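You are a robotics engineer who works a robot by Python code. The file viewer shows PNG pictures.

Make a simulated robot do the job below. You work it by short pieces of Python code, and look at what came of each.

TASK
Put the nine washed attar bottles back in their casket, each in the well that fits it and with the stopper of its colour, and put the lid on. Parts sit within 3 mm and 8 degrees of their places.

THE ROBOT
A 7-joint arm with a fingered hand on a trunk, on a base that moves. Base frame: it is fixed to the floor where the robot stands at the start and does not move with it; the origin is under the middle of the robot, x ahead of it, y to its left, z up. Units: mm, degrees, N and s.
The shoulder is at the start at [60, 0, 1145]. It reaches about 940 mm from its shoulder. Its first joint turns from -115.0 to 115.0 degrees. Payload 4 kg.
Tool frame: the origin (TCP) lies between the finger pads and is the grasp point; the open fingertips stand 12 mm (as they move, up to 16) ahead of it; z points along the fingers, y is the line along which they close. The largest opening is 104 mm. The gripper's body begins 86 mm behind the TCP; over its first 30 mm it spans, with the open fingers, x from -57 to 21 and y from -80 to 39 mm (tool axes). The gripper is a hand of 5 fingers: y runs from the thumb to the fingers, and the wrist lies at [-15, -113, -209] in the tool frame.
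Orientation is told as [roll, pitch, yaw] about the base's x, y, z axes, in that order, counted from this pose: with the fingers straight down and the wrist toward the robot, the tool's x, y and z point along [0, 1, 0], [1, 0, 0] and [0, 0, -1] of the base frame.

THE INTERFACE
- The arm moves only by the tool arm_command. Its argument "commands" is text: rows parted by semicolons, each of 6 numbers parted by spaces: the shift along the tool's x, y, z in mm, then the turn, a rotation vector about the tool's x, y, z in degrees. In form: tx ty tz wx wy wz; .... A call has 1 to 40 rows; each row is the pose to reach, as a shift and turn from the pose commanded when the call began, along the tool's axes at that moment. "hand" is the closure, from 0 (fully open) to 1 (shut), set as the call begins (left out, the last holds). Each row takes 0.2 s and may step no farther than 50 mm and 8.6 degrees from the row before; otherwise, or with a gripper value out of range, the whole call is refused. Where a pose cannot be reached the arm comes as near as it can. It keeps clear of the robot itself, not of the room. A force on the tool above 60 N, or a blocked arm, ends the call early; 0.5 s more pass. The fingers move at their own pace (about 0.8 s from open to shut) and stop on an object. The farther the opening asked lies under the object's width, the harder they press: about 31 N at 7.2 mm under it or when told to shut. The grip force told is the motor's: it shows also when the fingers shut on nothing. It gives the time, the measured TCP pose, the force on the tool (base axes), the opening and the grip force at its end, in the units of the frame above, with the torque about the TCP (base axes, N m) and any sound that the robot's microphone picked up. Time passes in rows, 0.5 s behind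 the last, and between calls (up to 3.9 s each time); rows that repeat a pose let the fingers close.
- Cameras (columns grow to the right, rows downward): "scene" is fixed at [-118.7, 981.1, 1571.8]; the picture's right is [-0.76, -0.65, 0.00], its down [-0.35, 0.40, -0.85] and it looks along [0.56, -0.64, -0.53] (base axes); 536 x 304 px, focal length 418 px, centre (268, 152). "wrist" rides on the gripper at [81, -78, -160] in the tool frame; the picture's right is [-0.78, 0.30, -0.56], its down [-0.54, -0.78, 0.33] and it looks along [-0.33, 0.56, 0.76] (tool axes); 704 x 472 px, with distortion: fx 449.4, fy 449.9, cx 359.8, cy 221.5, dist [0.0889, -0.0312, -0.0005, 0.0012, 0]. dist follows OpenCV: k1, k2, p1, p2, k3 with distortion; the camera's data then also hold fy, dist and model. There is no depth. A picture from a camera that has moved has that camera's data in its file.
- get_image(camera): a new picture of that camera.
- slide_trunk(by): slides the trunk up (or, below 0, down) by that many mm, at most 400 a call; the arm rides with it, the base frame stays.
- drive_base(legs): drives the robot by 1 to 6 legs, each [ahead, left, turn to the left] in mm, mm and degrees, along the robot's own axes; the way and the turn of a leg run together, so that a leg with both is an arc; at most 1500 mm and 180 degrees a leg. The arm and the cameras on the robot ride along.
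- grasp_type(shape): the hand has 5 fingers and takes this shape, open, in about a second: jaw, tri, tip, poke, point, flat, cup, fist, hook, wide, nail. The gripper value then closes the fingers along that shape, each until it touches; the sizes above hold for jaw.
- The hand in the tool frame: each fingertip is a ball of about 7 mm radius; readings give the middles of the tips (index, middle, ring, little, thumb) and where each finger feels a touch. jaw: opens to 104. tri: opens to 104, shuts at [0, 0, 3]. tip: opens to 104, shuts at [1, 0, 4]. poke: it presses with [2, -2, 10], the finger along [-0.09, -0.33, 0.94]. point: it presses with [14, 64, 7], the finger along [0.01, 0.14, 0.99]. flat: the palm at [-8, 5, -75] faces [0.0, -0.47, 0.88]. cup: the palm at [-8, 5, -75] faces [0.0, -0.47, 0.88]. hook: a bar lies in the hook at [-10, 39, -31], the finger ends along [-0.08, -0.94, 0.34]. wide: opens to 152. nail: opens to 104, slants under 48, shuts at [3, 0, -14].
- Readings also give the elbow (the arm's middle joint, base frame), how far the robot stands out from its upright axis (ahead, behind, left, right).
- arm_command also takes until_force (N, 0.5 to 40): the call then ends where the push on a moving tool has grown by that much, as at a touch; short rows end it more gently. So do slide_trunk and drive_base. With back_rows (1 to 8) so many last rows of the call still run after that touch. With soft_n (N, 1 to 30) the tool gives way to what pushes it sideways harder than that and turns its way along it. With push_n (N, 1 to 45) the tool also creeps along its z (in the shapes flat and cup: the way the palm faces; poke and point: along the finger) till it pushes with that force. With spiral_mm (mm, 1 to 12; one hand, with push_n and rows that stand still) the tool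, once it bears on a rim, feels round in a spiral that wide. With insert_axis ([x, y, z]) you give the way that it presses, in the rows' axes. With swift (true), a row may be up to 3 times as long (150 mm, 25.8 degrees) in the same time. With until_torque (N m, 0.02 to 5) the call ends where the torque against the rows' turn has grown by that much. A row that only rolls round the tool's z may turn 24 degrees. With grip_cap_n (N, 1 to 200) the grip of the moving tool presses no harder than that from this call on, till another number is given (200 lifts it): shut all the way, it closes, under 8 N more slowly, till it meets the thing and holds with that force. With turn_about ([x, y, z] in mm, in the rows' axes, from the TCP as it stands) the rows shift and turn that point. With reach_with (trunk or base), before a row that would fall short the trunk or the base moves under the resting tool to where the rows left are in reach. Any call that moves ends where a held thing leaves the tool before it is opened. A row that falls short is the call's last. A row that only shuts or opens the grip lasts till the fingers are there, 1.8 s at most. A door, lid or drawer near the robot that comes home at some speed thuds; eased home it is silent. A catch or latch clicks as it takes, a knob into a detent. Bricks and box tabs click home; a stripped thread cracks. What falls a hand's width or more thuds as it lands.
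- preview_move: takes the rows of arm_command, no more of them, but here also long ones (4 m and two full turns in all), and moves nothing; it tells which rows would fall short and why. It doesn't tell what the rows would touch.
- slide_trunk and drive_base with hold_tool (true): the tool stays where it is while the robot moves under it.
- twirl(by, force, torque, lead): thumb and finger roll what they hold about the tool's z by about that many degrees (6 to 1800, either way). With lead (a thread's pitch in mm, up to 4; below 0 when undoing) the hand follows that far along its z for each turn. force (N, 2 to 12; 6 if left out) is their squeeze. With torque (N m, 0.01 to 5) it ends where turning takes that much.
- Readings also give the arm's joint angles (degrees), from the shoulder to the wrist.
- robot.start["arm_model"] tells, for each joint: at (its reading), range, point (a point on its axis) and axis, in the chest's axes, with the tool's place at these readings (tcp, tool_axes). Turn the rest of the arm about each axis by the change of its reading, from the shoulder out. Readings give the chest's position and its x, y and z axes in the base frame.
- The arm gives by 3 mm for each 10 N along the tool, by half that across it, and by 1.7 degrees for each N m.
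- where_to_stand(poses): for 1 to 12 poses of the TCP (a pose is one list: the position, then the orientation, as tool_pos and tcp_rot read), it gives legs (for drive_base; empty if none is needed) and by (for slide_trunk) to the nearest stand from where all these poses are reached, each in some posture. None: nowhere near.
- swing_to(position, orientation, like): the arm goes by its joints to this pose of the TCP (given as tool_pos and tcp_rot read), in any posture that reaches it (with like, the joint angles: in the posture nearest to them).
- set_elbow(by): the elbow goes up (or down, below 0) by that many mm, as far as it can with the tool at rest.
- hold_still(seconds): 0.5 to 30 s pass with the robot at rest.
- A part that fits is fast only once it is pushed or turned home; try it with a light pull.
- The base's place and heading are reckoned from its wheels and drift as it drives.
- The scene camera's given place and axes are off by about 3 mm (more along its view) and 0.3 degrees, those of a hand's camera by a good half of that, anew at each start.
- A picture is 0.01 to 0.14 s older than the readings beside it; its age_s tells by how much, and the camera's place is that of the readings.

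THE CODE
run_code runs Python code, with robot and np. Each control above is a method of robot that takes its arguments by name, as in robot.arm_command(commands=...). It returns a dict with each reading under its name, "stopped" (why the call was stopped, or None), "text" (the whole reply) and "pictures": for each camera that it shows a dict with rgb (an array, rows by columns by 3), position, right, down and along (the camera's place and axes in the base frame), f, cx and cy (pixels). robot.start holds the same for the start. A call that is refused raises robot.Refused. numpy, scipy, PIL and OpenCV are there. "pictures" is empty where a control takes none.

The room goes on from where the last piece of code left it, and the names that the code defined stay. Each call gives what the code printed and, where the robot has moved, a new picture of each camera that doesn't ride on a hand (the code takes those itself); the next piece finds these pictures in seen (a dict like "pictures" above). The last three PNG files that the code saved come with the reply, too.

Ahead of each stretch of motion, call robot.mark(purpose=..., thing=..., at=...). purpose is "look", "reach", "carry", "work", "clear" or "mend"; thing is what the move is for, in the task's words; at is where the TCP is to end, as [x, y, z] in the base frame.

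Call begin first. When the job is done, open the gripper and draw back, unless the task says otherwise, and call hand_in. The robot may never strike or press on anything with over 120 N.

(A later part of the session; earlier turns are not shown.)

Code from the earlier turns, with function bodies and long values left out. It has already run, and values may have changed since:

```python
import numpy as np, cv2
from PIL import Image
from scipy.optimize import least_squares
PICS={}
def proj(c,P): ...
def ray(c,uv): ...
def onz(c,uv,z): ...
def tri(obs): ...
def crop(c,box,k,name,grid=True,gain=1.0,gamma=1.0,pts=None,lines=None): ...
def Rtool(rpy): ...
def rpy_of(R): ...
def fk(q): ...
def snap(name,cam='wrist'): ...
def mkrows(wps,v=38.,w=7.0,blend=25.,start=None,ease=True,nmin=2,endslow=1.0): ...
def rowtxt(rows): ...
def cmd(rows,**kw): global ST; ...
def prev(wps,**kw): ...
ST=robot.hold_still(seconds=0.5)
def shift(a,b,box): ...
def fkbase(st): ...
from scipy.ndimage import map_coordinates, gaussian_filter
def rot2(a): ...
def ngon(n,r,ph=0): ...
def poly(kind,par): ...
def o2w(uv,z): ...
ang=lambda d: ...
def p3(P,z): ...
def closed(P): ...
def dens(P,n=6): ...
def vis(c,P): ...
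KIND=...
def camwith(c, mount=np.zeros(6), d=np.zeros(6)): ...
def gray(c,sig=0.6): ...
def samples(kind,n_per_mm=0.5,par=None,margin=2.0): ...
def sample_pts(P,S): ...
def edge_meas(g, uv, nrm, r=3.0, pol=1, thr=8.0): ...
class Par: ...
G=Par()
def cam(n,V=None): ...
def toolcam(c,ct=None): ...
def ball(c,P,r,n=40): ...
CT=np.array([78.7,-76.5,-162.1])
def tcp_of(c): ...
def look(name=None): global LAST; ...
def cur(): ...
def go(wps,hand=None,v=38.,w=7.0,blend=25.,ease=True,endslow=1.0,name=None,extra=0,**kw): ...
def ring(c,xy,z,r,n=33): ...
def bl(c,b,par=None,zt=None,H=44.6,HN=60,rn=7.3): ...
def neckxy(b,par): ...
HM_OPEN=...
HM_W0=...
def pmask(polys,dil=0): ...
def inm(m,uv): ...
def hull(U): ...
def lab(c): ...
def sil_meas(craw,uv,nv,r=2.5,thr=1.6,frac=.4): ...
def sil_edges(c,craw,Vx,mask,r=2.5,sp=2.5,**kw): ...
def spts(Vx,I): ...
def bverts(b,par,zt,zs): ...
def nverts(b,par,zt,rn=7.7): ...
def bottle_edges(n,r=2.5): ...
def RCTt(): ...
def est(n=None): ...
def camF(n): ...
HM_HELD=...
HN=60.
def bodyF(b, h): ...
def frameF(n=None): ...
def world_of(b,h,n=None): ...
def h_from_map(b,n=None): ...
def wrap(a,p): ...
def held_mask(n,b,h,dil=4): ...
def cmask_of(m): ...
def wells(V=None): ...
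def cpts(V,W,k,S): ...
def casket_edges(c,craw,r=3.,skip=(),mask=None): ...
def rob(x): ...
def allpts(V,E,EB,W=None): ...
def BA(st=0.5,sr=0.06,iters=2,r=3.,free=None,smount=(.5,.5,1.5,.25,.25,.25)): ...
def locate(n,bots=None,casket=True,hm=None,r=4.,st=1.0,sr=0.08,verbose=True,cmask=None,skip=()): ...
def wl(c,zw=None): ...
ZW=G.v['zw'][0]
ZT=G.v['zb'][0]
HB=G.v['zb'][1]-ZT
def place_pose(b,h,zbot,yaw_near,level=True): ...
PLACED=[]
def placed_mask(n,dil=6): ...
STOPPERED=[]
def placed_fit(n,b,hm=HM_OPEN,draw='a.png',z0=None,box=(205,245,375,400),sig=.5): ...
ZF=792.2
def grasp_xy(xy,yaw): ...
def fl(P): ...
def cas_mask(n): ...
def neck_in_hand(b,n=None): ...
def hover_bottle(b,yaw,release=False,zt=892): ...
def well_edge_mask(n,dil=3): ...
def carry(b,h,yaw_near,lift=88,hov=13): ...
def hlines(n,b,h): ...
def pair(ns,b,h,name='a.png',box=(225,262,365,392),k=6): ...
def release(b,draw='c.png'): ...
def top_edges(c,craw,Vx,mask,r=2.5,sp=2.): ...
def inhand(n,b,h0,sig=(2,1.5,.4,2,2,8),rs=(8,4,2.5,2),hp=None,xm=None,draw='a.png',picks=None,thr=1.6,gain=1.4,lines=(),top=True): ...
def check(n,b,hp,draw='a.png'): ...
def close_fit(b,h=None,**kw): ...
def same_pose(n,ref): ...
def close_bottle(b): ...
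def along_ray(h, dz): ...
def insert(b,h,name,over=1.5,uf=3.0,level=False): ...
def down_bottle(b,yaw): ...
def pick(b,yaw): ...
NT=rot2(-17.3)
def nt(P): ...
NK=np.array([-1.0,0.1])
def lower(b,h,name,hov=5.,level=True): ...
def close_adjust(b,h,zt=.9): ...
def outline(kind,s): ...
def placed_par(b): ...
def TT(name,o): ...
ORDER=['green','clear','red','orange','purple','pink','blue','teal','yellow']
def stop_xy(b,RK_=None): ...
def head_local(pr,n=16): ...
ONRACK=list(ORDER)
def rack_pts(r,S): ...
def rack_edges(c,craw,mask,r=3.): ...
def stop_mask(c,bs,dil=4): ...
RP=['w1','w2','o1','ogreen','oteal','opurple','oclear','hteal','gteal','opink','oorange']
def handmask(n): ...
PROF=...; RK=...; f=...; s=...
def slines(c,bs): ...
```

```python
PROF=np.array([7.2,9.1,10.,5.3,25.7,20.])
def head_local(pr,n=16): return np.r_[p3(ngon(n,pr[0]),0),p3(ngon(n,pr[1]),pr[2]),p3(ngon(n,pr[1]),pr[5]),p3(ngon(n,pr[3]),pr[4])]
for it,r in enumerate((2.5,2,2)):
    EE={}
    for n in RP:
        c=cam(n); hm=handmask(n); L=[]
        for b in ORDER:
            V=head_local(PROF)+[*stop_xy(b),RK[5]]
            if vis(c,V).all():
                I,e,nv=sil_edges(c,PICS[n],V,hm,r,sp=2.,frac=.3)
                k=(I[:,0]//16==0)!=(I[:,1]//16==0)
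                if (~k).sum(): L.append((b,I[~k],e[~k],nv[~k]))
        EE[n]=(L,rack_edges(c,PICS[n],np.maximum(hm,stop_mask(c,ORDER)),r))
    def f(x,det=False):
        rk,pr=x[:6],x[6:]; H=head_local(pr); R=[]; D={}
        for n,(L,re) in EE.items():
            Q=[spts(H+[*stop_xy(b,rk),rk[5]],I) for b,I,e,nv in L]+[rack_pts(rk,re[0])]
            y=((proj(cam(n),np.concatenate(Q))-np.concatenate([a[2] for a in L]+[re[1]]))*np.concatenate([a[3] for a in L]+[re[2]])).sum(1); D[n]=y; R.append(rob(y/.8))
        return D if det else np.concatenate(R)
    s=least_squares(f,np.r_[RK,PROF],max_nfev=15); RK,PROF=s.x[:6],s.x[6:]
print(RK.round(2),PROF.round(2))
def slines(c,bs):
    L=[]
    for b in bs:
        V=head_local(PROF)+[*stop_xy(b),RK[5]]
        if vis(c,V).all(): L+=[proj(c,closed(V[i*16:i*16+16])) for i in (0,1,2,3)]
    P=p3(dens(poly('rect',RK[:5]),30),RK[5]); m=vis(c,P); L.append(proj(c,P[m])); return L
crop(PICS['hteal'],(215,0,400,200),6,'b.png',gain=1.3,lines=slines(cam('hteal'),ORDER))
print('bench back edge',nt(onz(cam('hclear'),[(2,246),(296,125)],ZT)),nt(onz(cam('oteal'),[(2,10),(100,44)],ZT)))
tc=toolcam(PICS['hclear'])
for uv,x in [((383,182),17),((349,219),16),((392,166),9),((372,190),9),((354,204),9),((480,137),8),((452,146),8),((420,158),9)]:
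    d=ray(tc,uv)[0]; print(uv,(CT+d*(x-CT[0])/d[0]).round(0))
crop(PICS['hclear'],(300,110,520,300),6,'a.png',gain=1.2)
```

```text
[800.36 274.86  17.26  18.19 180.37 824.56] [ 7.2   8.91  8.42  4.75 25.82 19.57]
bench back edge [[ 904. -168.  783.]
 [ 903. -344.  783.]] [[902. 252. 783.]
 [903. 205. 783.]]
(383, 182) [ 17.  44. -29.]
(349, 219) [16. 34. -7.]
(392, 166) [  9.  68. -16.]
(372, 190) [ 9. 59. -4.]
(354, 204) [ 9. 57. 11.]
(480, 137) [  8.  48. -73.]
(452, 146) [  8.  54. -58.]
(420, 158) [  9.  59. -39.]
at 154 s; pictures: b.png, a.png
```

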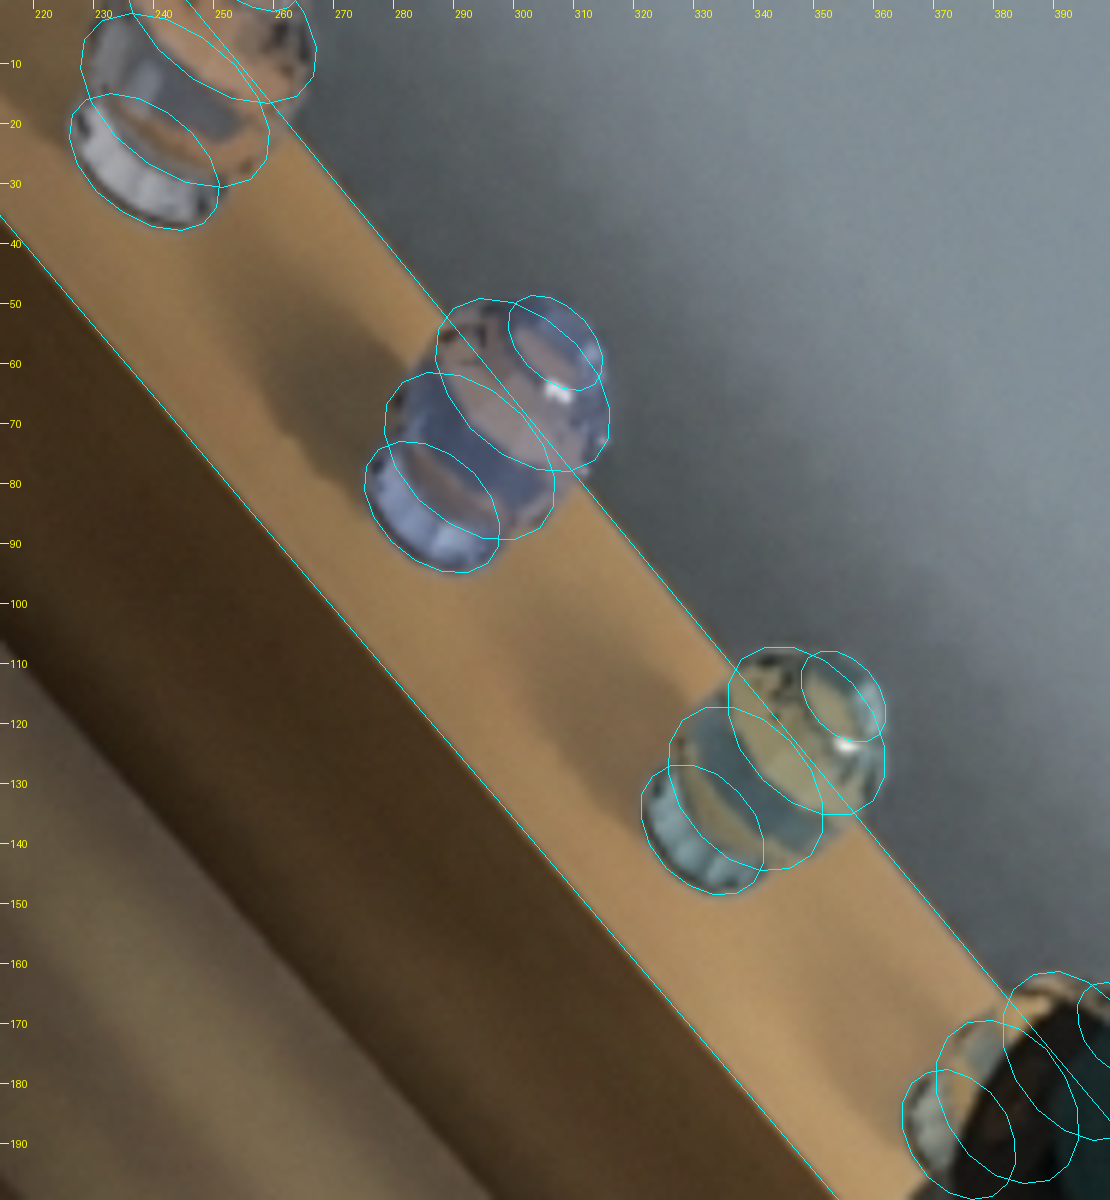

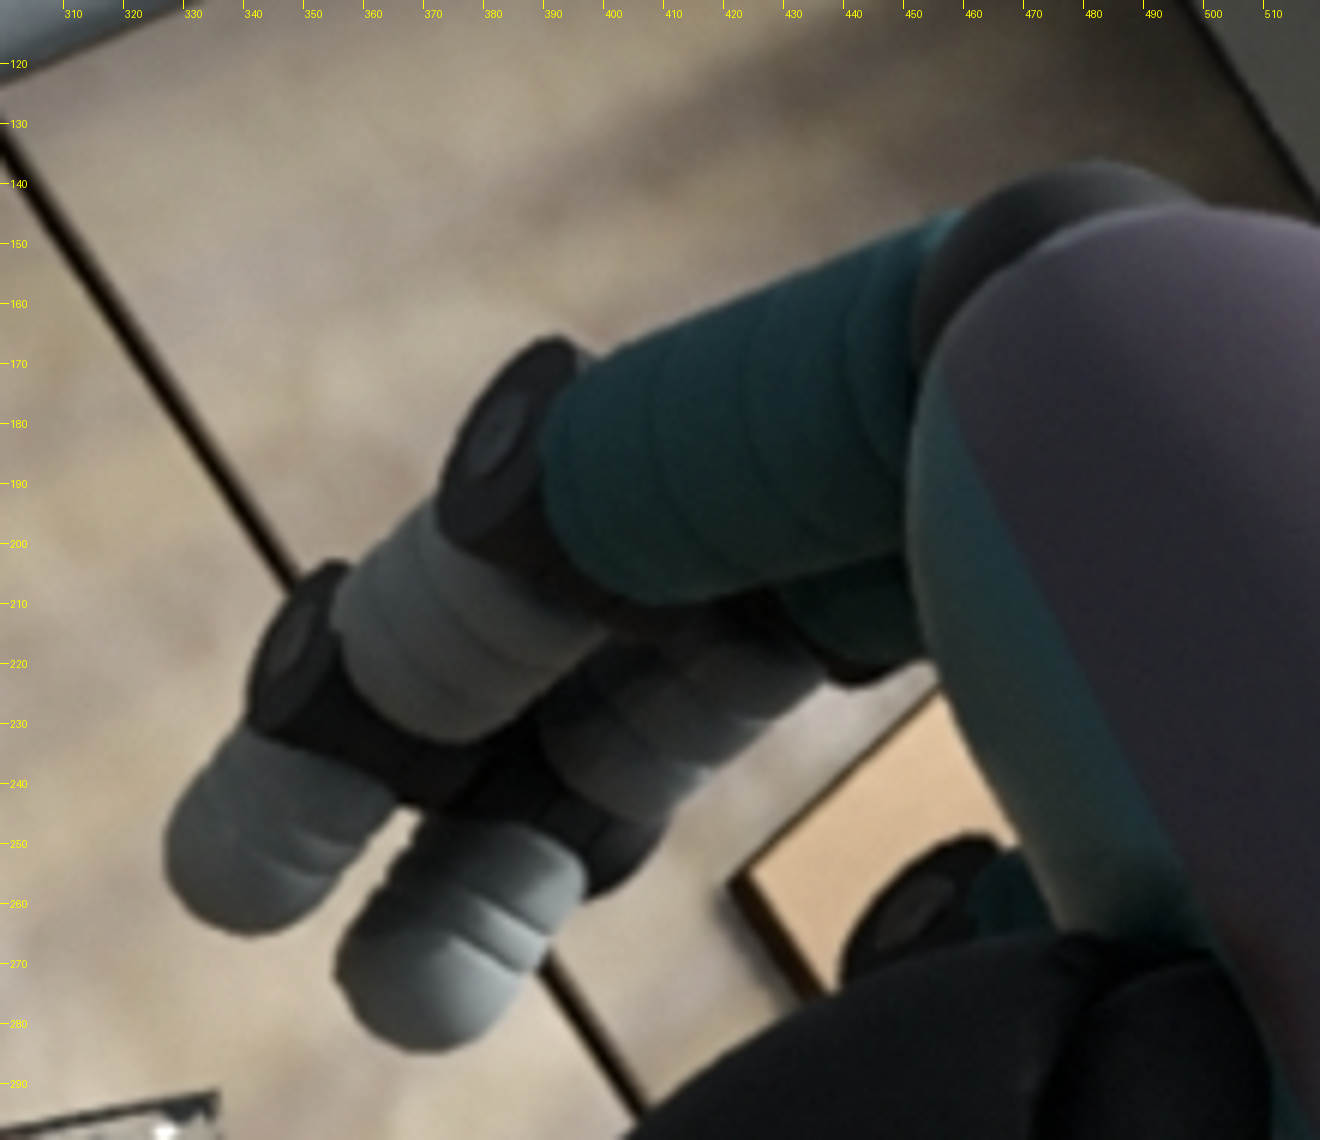

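```python
def wallview(n,nw,tr=(-330,330),zr=(800,1000),res=1.5):
    ts=np.arange(tr[1],tr[0],-res); zs=np.arange(zr[1],zr[0],-res); Tt,Z=np.meshgrid(ts,zs)
    XY=np.c_[np.full(Tt.size,nw),Tt.ravel()]@rot2(17.3).T; P=np.c_[XY,Z.ravel()]; c=cam(n)
    uv=proj(c,P); ok=vis(c,P)&~inm(pmask([HM_OPEN,HM_HELD,HM_W0],6),uv)
    rgb=PICS[n]['rgb'].astype(np.float32)
    a=cv2.remap(rgb,uv[:,0].reshape(Z.shape).astype(np.float32),uv[:,1].reshape(Z.shape).astype(np.float32),cv2.INTER_LINEAR)
    ok=ok.reshape(Z.shape)&(a[...,2]>a[...,0]*1.08)
    ok=cv2.erode(ok.astype(np.uint8),np.ones((5,5),np.uint8)).astype(float)
    g=np.log(a.mean(2).clip(1))
    lp=lambda s:gaussian_filter(g*ok,s)/gaussian_filter(ok,s).clip(1e-3)
    return (lp(1.5)-lp(7))*ok,cv2.erode(ok.astype(np.uint8),np.ones((9,9),np.uint8))>0
names=['w1','w2','w3','oteal','opurple','hteal','hpurple','hclear','gclear','oorange','opink']
res={}
for nw in range(895,961,5):
    Vw={n:wallview(n,nw) for n in names}; row=[]
    for a,b in [('w1','oteal'),('w2','opurple'),('w3','hclear'),('hpurple','hclear'),('w2','hteal'),('w1','opurple'),('w3','hpurple'),('w1','w2'),('w2','w3')]:
        m=Vw[a][1]&Vw[b][1]; row.append(np.corrcoef(Vw[a][0][m],Vw[b][0][m])[0,1] if m.sum()>300 else np.nan)
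    print(nw,np.round(row,2))
ims=[np.clip(128+wallview(n,915)[0]*4000,0,255).astype(np.uint8) for n in ['w1','w2','w3','opurple','hclear','hpurple']]
Image.fromarray(np.vstack([np.hstack(ims[i:i+2]) for i in (0,2,4)])).resize((1760,804)).save('a.png')
```

```text
code18:11: RuntimeWarning: invalid value encountered in cast
  u=np.round(uv).astype(int); ok=(u[:,0]>=0)&(u[:,0]<704)&(u[:,1]>=0)&(u[:,1]<472)
895 [ 0.8   0.75 -0.46 -0.11  0.86  0.81  0.95  0.88   nan]
900 [0.88 0.83 0.8  0.73 0.44 0.92 0.91 0.89  nan]
905 [0.9  0.94 0.83 0.66 0.91 0.95 0.87 0.95  nan]
910 [0.93 0.95 0.65 0.49 0.95 0.95 0.87 0.96  nan]
915 [0.93 0.96 0.12 0.16 0.96 0.97 0.87 0.96  nan]
920 [ 0.91  0.93  0.05 -0.1   0.95  0.96  0.79  0.95   nan]
925 [ 0.86  0.89  0.21 -0.04  0.93  0.95  0.45  0.93   nan]
930 [0.82 0.85 0.18 0.28 0.9  0.94 0.05 0.89  nan]
935 [ 0.73  0.8   0.13  0.39  0.87  0.91 -0.02  0.83   nan]
940 [ 0.51  0.7   0.13  0.25  0.79  0.83 -0.06  0.65   nan]
945 [ 0.15  0.39  0.16  0.08  0.67  0.65 -0.06  0.29   nan]
950 [ 0.03  0.06  0.1   0.09  0.31  0.57 -0.04 -0.02   nan]
955 [-0.04  0.02  0.15  0.03  0.11  0.49 -0.04 -0.17   nan]
960 [-0.08  0.01  0.15 -0.04  0.07  0.46 -0.06 -0.18   nan]
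at 154 s; pictures: a.png
```

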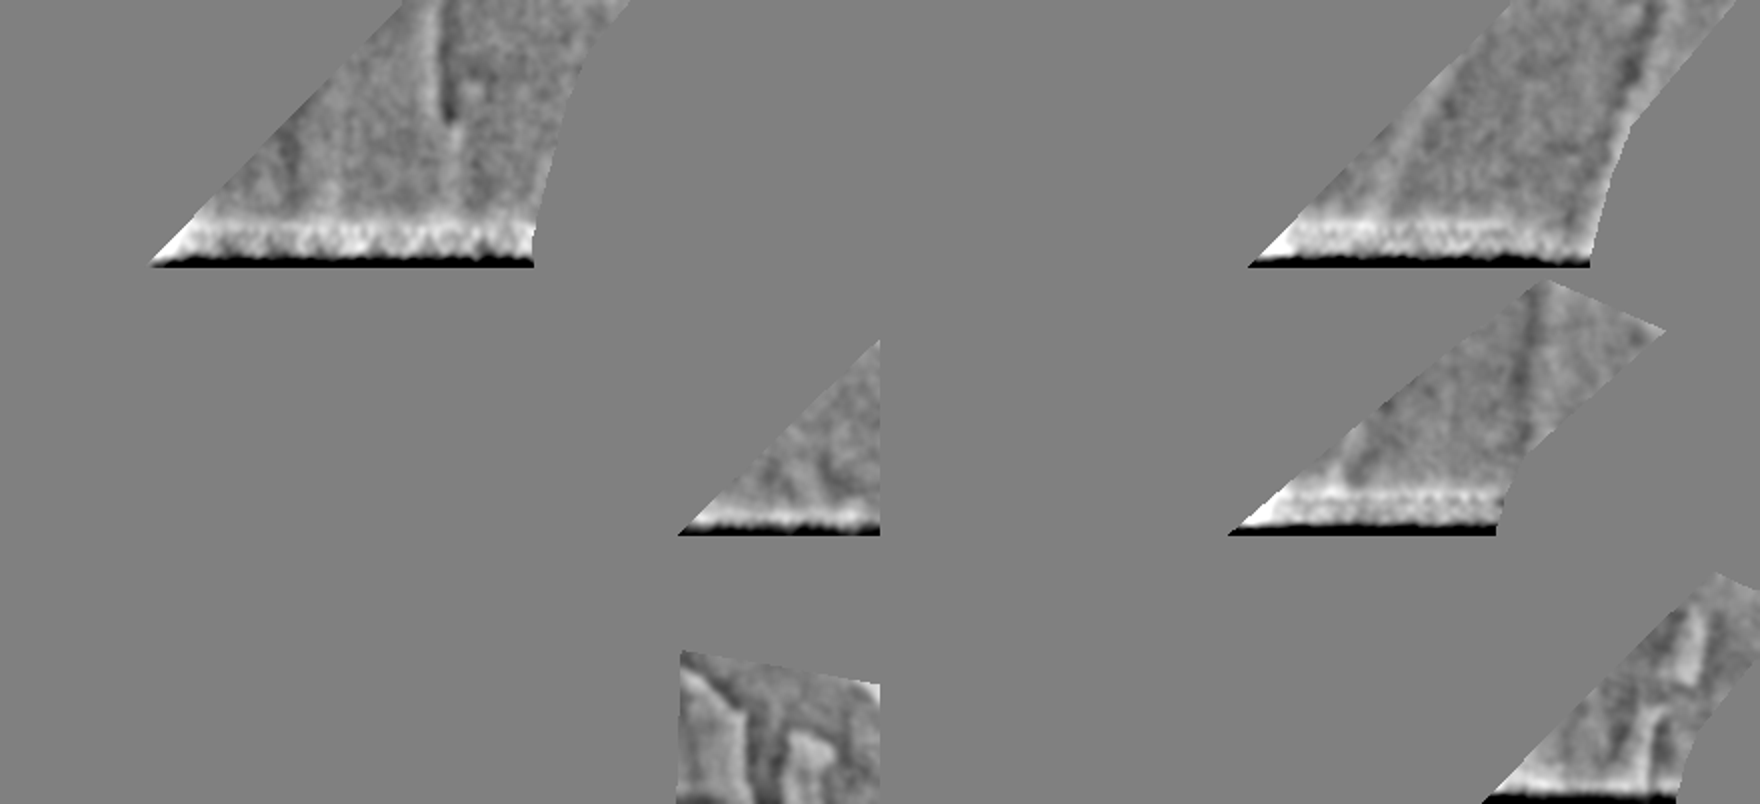

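```python
def tint(n,b):
    c=cam(n); xy=stop_xy(b); V=head_local(PROF)+[*xy,RK[5]]
    if not vis(c,V).all(): return None
    hm=handmask(n); H=hull(proj(c,V[16:48])); ctr=H.mean(0); m=(pmask([ctr+(H-ctr)*.7])>0)
    if m.sum()<40 or (hm[m]>0).any() or H.min()<0: return None
    px=PICS[n]['rgb'][m].astype(float); px=px[px[:,0]>=np.median(px[:,0])]
    Q=p3(np.array([xy+rot2(17.3)@[-13,t] for t in (-18,-14,-10,-6)]),RK[5]); uv=proj(c,Q)
    if inm(hm,uv).any(): return None
    bg=np.array([PICS[n]['rgb'][int(round(v)),int(round(u))] for u,v in uv],float).mean(0)
    r=np.median(px,0)/bg; return r/r[0]
for b in ORDER:
    t=[x for x in (tint(n,b) for n in ['w1','w2','oteal','opurple','opink','oorange','ogreen','o1','hpurple','oyellow','ggreen','hgreen']) if x is not None]
    print(b,len(t),np.median(t,0).round(2),np.std(t,0).round(2))
tiles=[]
for n,bs in (('w1',ORDER[:6]),('w2',ORDER[4:]),('opink',ORDER)):
    row=Image.new('RGB',(9*180,180))
    for b in bs:
        u,v=proj(cam(n),[*stop_xy(b),837])[0]; s=22
        if 0<u<704 and 0<v<472: row.paste(crop(PICS[n],(int(u)-s,int(v)-s,int(u)+s,int(v)+s),4,None,grid=False,gain=1.35),(180*ORDER.index(b),0))
    tiles.append(np.array(row))
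row=Image.new('RGB',(9*180,180))
for b in ORDER:
    u,v=proj(cam('w3'),[*neckxy(b,G.v['B'+b]),815])[0]; s=44
    row.paste(crop(PICS['w3'],(int(u)-s,int(v)-s,int(u)+s,int(v)+s),2,None,grid=False,gain=1.35),(180*ORDER.index(b),0))
Image.fromarray(np.vstack(tiles+[np.array(row)])).save('a.png')
```

```text
green 3 [1.   1.39 1.51] [0.   0.05 0.12]
clear 3 [1.   1.07 1.23] [0.   0.02 0.07]
red 3 [1.   0.74 0.88] [0.   0.02 0.04]
orange 4 [1.   0.97 1.01] [0.   0.   0.02]
purple 6 [1.   1.02 1.48] [0.   0.03 0.08]
pink 5 [1.   1.02 1.18] [0.   0.02 0.05]
blue 3 [1.   1.14 1.7 ] [0.   0.04 0.06]
teal 2 [1.   1.19 1.43] [0. 0. 0.]
yellow 5 [1.   1.05 1.08] [0.   0.05 0.09]
at 154 s; pictures: a.png
```

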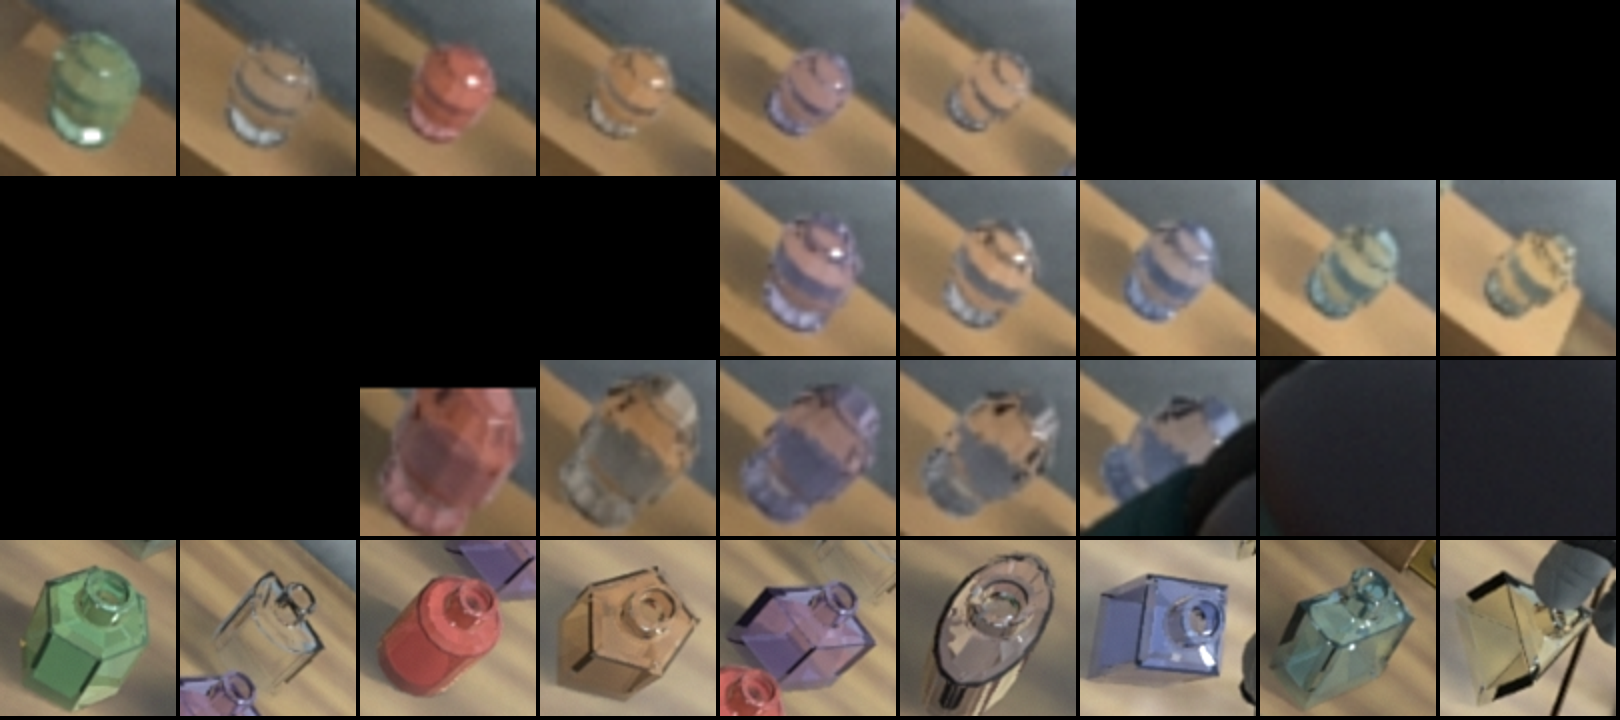

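```python
PB={b:np.r_[0,0,0,ZF+.2] for b in KIND}
def pverts(b,x):
    q=placed_par(b); q[:3]+=x[:3]; return bverts(b,q,ZW+1,x[3]+HB)
def pneck(b,x=None):
    x=PB[b] if x is None else x; q=placed_par(b); q[:3]+=x[:3]; return np.r_[neckxy(b,q),x[3]+HN]
def obj_hulls(c,placed,stoppered):
    H={}
    for b in placed:
        V=pverts(b,PB[b]); N=pneck(b); V2=np.r_[p3(ngon(16,7.8),-14),p3(ngon(16,7.8),1)]+N
        if b in stoppered: V2=np.r_[V2,head_local(PROF)+N]
        if vis(c,V).all() and vis(c,V2).all(): H[b]=[hull(proj(c,V)),hull(proj(c,V2))]
    return H
STATE={}
def gather(n,r):
    st=STATE[n]; c=cam(n); hm=st['mask']; H=obj_hulls(c,st['placed'],st['stoppered']); out={}
    om=np.maximum(hm,pmask([h for b in H for h in H[b]],5))
    out['E']=casket_edges(c,PICS[n],r=r,skip=[KIND[b] for b in st['placed']],mask=cmask_of(om))
    out['B']=[]
    for b in H:
        m=np.maximum(hm,pmask([H[b][1]]+[h for o in H if o!=b for h in H[o]],3)); V=pverts(b,PB[b]); k=len(V)//2
        I,e,nv=sil_edges(c,PICS[n],V,m,r,sp=2.5)
        ok=((I[:,0]>=k)&(I[:,1]>=k))|((I[:,0]>=k)&(I[:,2]<.6))|((I[:,1]>=k)&(I[:,2]>.4))
        if ok.sum(): out['B'].append((b,I[ok],e[ok],nv[ok]))
    out['R']=rack_edges(c,PICS[n],np.maximum(om,stop_mask(c,st['rack'])),r)
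    out['S']=[]
    for b in st['rack']:
        V=head_local(PROF)+[*stop_xy(b),RK[5]]
        if vis(c,V).all():
            I,e,nv=sil_edges(c,PICS[n],V,om,r,sp=2.,frac=.3); k=(I[:,0]//16==0)!=(I[:,1]//16==0)
            if (~k).sum(): out['S'].append((b,I[~k],e[~k],nv[~k]))
    return out
def stack(g,PB_=None):
    PB_=PB if PB_ is None else PB_; W=wells(); Q=[];e=[];nv=[];wt=[]
    def add(q,a,b,w): Q.append(q); e.append(a); nv.append(b); wt.append(np.full(len(q),w))
    for k,S,a,b in g['E']: add(cpts(G.v,W,k,S)[0],a,b,1. if k=='ins' else .6)
    for k,I,a,b in g['B']: add(spts(pverts(k,PB_[k]),I),a,b,.5)
    if g['R'] is not None and len(g['R'][0]): add(rack_pts(RK,g['R'][0]),g['R'][1],g['R'][2],.6)
    for k,I,a,b in g['S']: add(spts(head_local(PROF)+[*stop_xy(k),RK[5]],I),a,b,.5)
    return [np.concatenate(x) for x in (Q,e,nv,wt)]
def loc2(n,mask,placed=None,stoppered=None,rack=None,rs=(5,2.5,2),d0=None,verbose=True):
    STATE[n]=dict(mask=mask,placed=list(PLACED if placed is None else placed),stoppered=list(STOPPERED if stoppered is None else stoppered),rack=list(ONRACK if rack is None else rack))
    if d0 is not None: G.v['d'+n]=np.array(d0,float)
    G.v.setdefault('d'+n,np.zeros(6))
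    for r in rs:
        g=gather(n,r); A=stack(g)
        def f(d,det=False):
            x=((proj(camwith(PICS[n],G.v['mount'],d),A[0])-A[1])*A[2]).sum(1)
            return x if det else np.r_[rob(x/(.7 if r<3 else 1.5))*A[3]*.8,d/np.array([1.2]*3+[.08]*3)]
        s=least_squares(f,G.v['d'+n]); G.v['d'+n]=s.x
    x=f(s.x,True)
    if verbose: print(n,'located',s.x.round(2),'n',len(x),'mad',round(np.median(np.abs(x))*1.48,2),'tcp',est(n)[0].round(1))
    return A[1]
seq=['blue','orange','pink','green','red','yellow','teal','purple','clear']; PN=[]
hmO=pmask([HM_OPEN],4); hmH=pmask([HM_HELD,[(215,260),(330,255),(380,400),(215,400)]],4)
for i,b in enumerate(seq):
    for n,pl,m in (('o'+b,seq[:i],hmH),('r'+b,seq[:i+1],hmO)):
        if n in PICS and i>0: loc2(n,m,placed=pl,d0=G.v['diclear'] if n=='rclear' else None,verbose=False); PN.append(n)
def refine_placed(PN,bs):
    for r in (2.5,2):
        Gs={n:gather(n,r) for n in PN}
        def f(x):
            pb=dict(PB); pb.update({b:x[4*i:4*i+4] for i,b in enumerate(bs)}); R=[]; o=4*len(bs)
            for j,n in enumerate(PN):
                A=stack(Gs[n],pb); d=x[o+6*j:o+6*j+6]
                R.append(rob(((proj(camwith(PICS[n],G.v['mount'],d),A[0])-A[1])*A[2]).sum(1)/.7)*A[3]*.8); R.append(d/np.array([1.]*3+[.08]*3))
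            for b in bs: R.append((pb[b]-[0,0,0,ZF])/[.6,.6,2,3])
            return np.concatenate(R)
        s=least_squares(f,np.concatenate([PB[b] for b in bs]+[G.v['d'+n] for n in PN]),max_nfev=6,x_scale='jac')
        for i,b in enumerate(bs): PB[b]=s.x[4*i:4*i+4].copy()
        for j,n in enumerate(PN): G.v['d'+n]=s.x[4*len(bs)+6*j:][:6].copy()
    for b in bs: print(b,PB[b].round(2),sum(len(a[1]) for n in PN for a in Gs[n]['B'] if a[0]==b))
np.set_printoptions(suppress=True)
refine_placed(PN,seq); print(G.v['drclear'].round(2),est('rclear')[0])
c=cam('rclear'); L=wl(c)[-1:]
for b in seq:
    V=pverts(b,PB[b]); k=len(V)//2
    if vis(c,V).all(): L+=[proj(c,closed(V[k:])),ring(c,pneck(b)[:2],pneck(b)[2],7.5)]
crop(PICS['rclear'],(0,0,500,472),3,'a.png',lines=L+slines(c,ORDER),gain=1.2)
```

```text
blue [  0.05  -0.53   0.34 792.47] 318
orange [ -0.16   0.03   0.53 792.34] 113
pink [  0.09  -0.3    1.98 792.01] 152
green [  0.43   0.02   1.32 792.35] 201
red [  0.28   0.04   0.03 791.84] 45
yellow [  0.06  -0.1    0.14 793.72] 38
teal [  0.43  -0.34   1.09 792.41] 113
purple [  0.43   0.21  -0.02 791.97] 92
clear [  0.09  -0.03  -0.03 793.59] 35
[-0.21  2.31  0.74 -0.   -0.03 -0.1 ] [688.67909387 242.48567538 851.87736095]
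at 154 s; pictures: a.png
```

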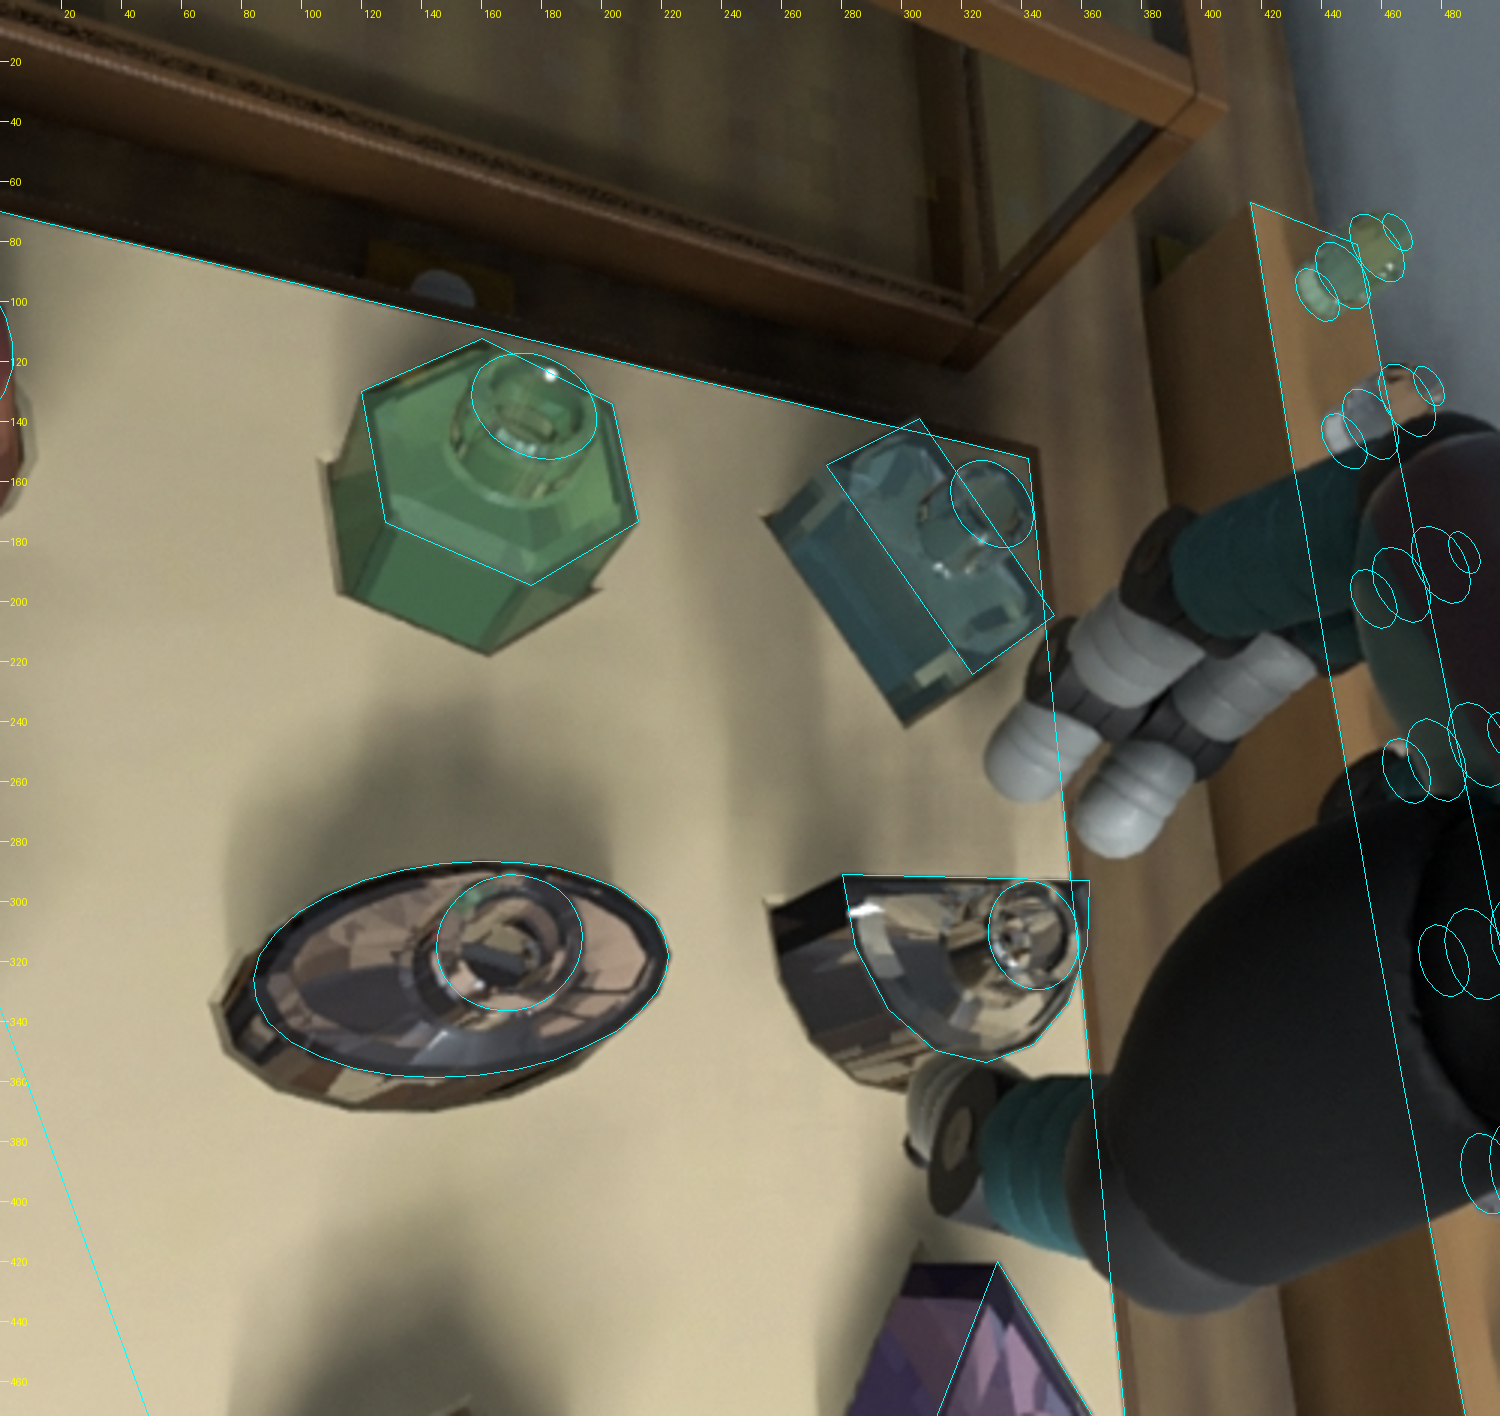

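```python
YAW=17.3; ZS=RK[5]+17.9
def NTW(n,t,z): return np.r_[rot2(17.3)@[n,t],z]
HM_28=[(320,250),(335,226),(341,205),(368,186),(386,165),(450,141),(480,133),(704,133),(704,472),(500,472),(480,412),(420,442),(380,445),(355,424),(306,404),(298,375),(300,350),(318,337),(345,348),(366,349),(376,325),(398,298),(438,270),(438,236),(402,268),(385,292),(368,297),(350,282),(338,277),(322,267)]
hm28=pmask([HM_28],3)
def stop_in_hand(b,n=None):
    P,F=frameF(n); return F.T@(np.r_[stop_xy(b),RK[5]]-P)
def hover_stop(b,zt=898,back=3.):
    xy=grasp_xy(stop_xy(b),YAW); P,R=est(); nn,tt=NT@xy
    robot.mark(purpose='reach',thing=b+' stopper',at=fl([*xy,ZS]))
    n0,t0=NT@P[:2]; a=max(0,(nn-45-n0))/(nn-n0)
    wps=[([P[0],P[1],max(zt-5,P[2]+25)],R),(NTW(nn-45,t0+(tt-t0)*min(1,a+.15),max(zt,P[2]+25)),YAW),(NTW(nn-back-3,tt,ZS+42),YAW),(NTW(nn-back,tt,ZS+24),YAW)]
    go(wps,hand=0.72,blend=20,name='hs'+b,endslow=1.6)
    loc2('hs'+b,hm28); print('stopper in hand',stop_in_hand(b).round(2))
hover_stop('red')
c=cam('hsred')
crop(PICS['hsred'],(0,0,704,472),2,'a.png',gain=1.3,lines=slines(c,ORDER))
crop(PICS['hsred'],(250,240,400,390),7,'b.png',gain=1.3)
```

```text
hsred rows 15 t 158.3 est [773.8 350.8 866.6] [-0.06  0.03 17.  ] err [-1.   0.3  0.1] read [774.2, 350.6, 867.4] F [-0.5, 0.1, -0.9] w 29.8 0.1 stop None
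hsred located [ 1.83 -0.13  0.13 -0.04 -0.02  0.02] n 124 mad 0.32 tcp [775.7 350.7 866.8]
stopper in hand [  1.     0.33 -42.2 ]
at 158 s; pictures: scene, a.png, b.png
```

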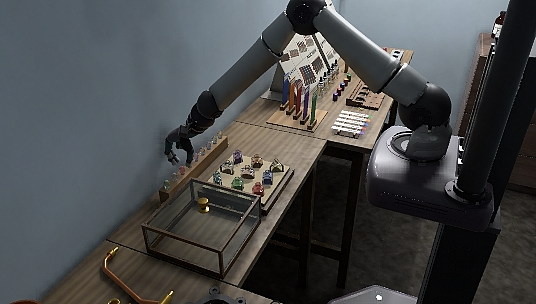

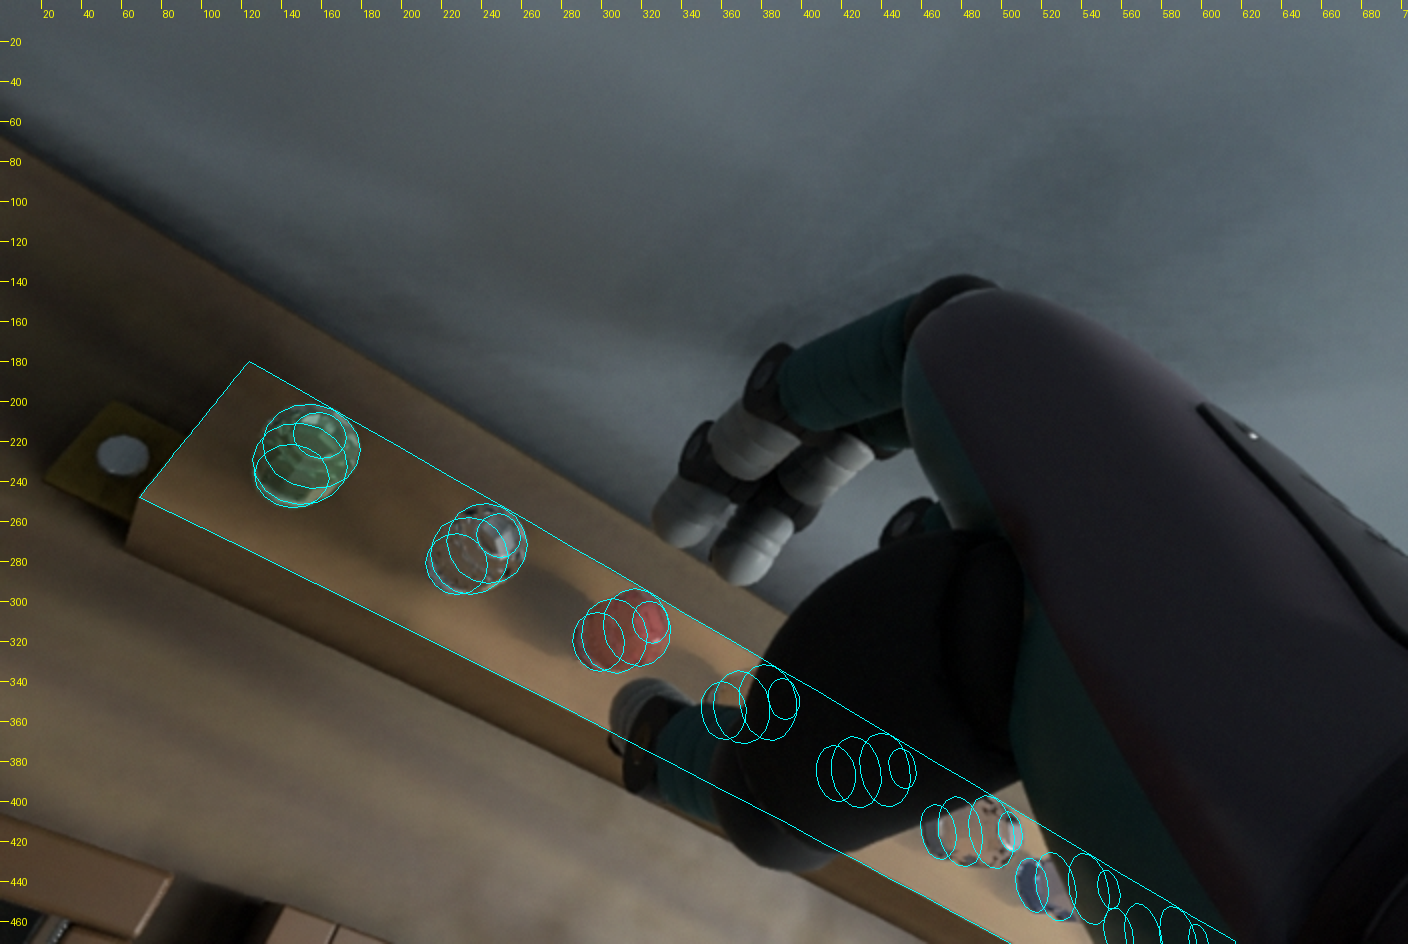

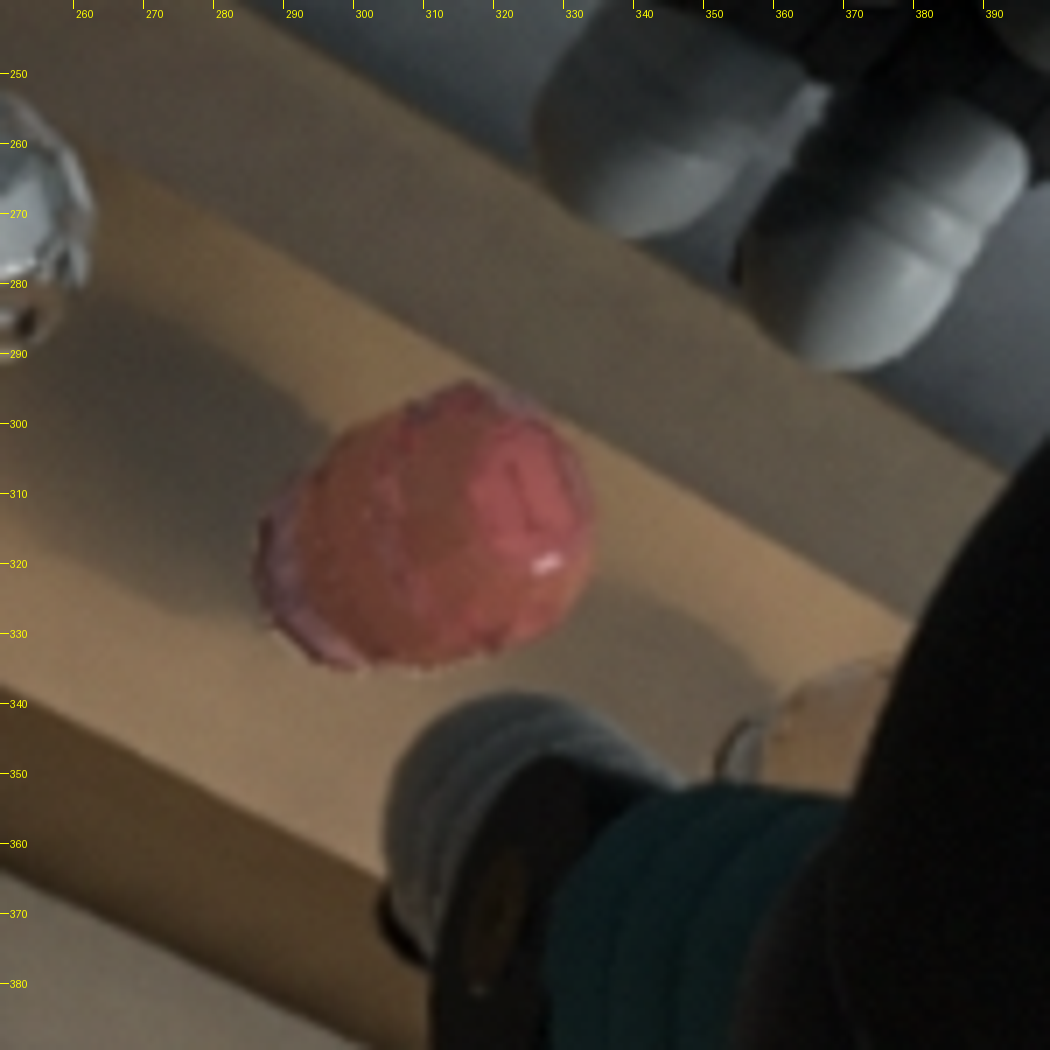

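```python
def down_stop(b,**kw):
    xy=grasp_xy(stop_xy(b),YAW)
    go([([*xy,ZS],YAW)],name='gs'+b,v=14,**kw)
    loc2('gs'+b,hm28); h=stop_in_hand(b); print('stopper in hand',h.round(2)); return h
def close_stop(b,cap=7.5):
    cmd(np.zeros((1,6)),hand=1.0,grip_cap_n=cap); n=look('cs'+b); same_pose(n,'gs'+b)
    print('w',ST['gripper_width'],ST['gripper_force'],'F',ST['force'],ST.get('touch'),ST['fingertips'])
    ims=[crop(PICS[m],(270,250,390,370),7,None,gain=1.5,lines=slines(cam(m),[b])[:4]) for m in ('gs'+b,n)]
    Image.fromarray(np.hstack([np.array(i) for i in ims])).save('a.png')
h=down_stop('red',until_force=4)
if ST['stopped'] is None and abs(h[0]-NK[0])<2 and abs(h[1]-NK[1])<1.6 and abs(h[2]+17.9)<2: close_stop('red')
```

```text
gsred rows 4 t 159.8 est [776.  350.8 842.9] [-0.12  0.11 17.51] err [-1.6 -0.7  0.5] read [776.2, 350.5, 841.5] F [0.2, -0.4, 0.5] w 29.8 0.1 stop None
gsred located [ 1.2  -0.12 -0.85 -0.01 -0.01 -0.01] n 117 mad 0.46 tcp [777.2 350.7 842.1]
stopper in hand [ -0.36   0.79 -17.54]
w 14.0 7.6 F [-1.0, 0.1, -0.5] [[4.8, 9.5, 4.2], [-4.9, 7.6, 3.1], None, None, [1.9, -8.5, 2.7]] [[8.6, 13.1, 4.2], [-8.5, 10.7, 2.8], [-25.1, -7.2, -58.3], [-35.6, -8.3, -63.5], [-0.2, -14.3, 2.0]]
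at 161 s; pictures: scene, a.png
```

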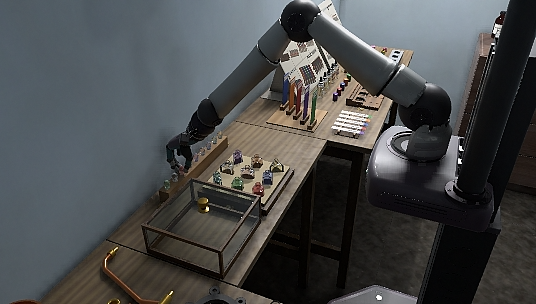

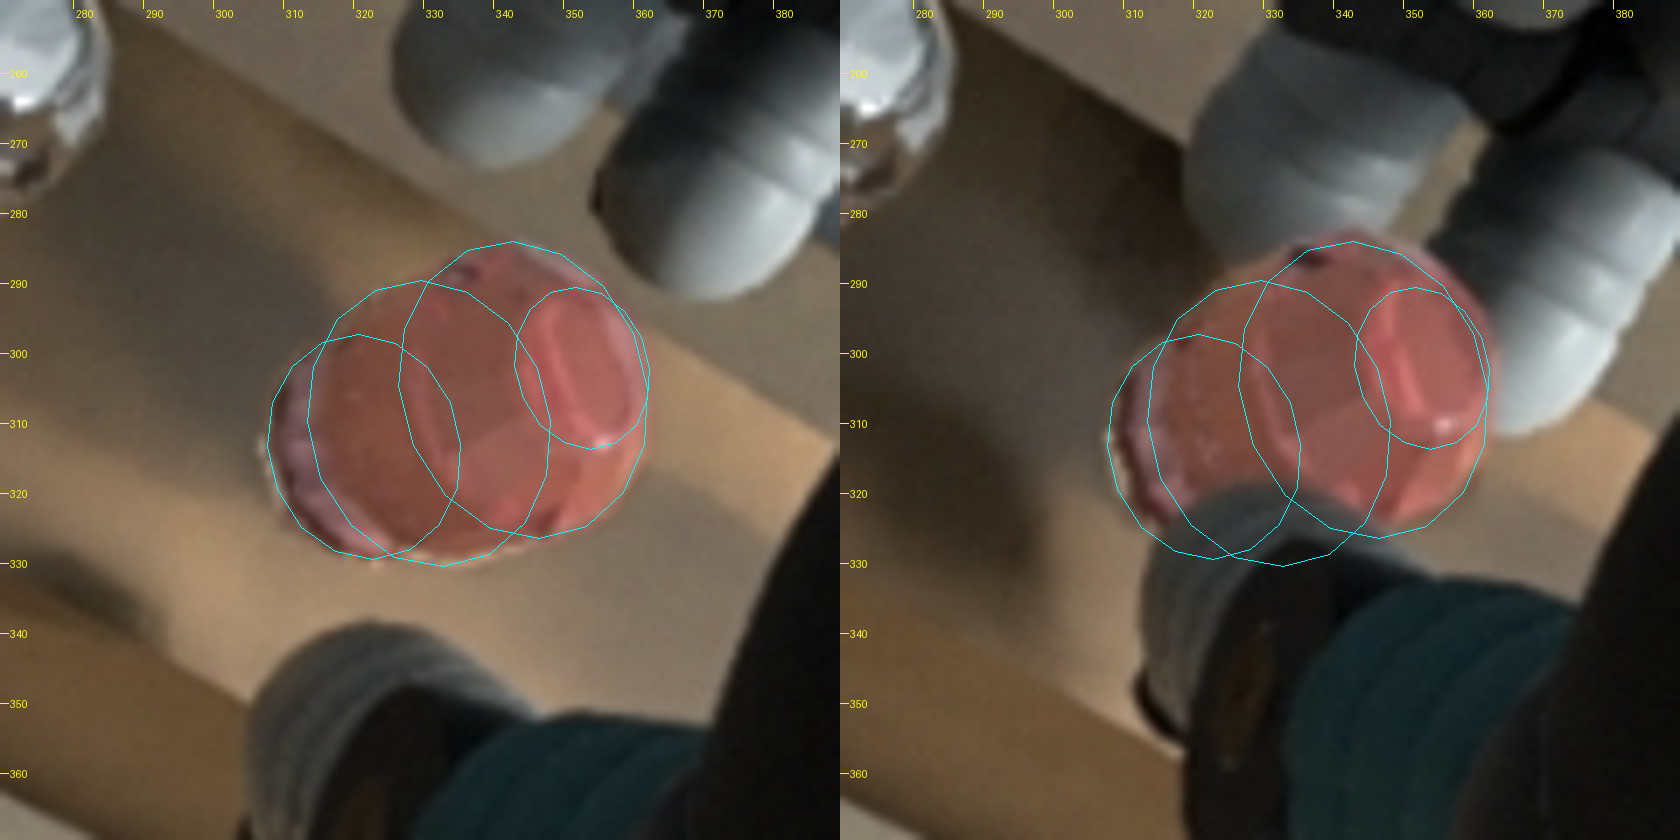

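```python
N=pneck('red'); robot.mark(purpose='carry',thing='red stopper',at=fl([N[0]+1,N[1],N[2]+18]))
P,R=est(); hs0=stop_in_hand('red')
go([(P+[0,0,52],R)],name='usred',v=16)
ONRACK.remove('red')
HM_S=[(316,275),(322,262),(329,254),(329,240),(341,228),(360,218),(362,200),(385,172),(450,141),(480,133),(704,133),(704,472),(500,472),(480,412),(420,442),(380,440),(357,420),(356,396),(335,382),(316,375),(315,358),(309,350),(310,330),(318,320),(330,316),(345,322),(362,315),(364,300),(355,284),(340,280),(326,290),(318,286)]
hmS=pmask([HM_S,[(255,275),(365,275),(365,360),(255,360)]],4)
loc2('usred',hmS); print(ST['text'])
crop(PICS['usred'],(230,250,390,380),9,'a.png',gain=1.5)
```

```text
usred rows 6 t 163.0 est [776.4 352.  894.2] [-0.07  0.09 17.5 ] err [-0.8  1.3  0.1] read [775.5, 352.4, 893.3] F [0.0, -0.1, -0.6] w 12.6 7.4 stop None
usred located [ 0.88 -0.63 -0.75 -0.   -0.01 -0.01] n 109 mad 0.2 tcp [777.3 351.4 893.5]
time_s: 163.0
tool_pos: [775.5, 352.4, 893.3]
tcp_rot: [-0.1, 0.1, 17.5]
force: [0.0, -0.1, -0.6]
moment: [0.02, 0.0, 0.0]
gripper_width: 12.6
gripper_force: 7.4
shape: tri
fingertips: [[8.3, 12.8, 4.5], [-8.5, 10.7, 2.8], [-25.6, -5.2, -65.4], [-37.0, -5.6, -70.2], [0.8, -13.5, 2.1]]
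touch: [[5.9, 8.9, 4.5], [-4.8, 7.0, 3.2], -, -, [1.8, -7.9, 3.2]]
joint angles: [5.6, 56.2, 18.7, 78.4, -62.4, 17.7, 56.0]
elbow: [461.0, 143.2, 1335.3]
joints allow a turn about the tool's z of: [100.0, -100.0]
trunk travel left (down, up): [-721.0, 269.0]
robot x, y, heading: [117.7, 65.3, 17.6]
stands out: [765.0, 276.0, 276.0, 276.0]
chest position: [121.0, 65.7, 1142.3]
chest axes: [[0.9523, 0.3051, -0.0021], [-0.3051, 0.9523, -0.0007], [0.0018, 0.0013, 1.0]]
at 163 s; pictures: scene, a.png
```

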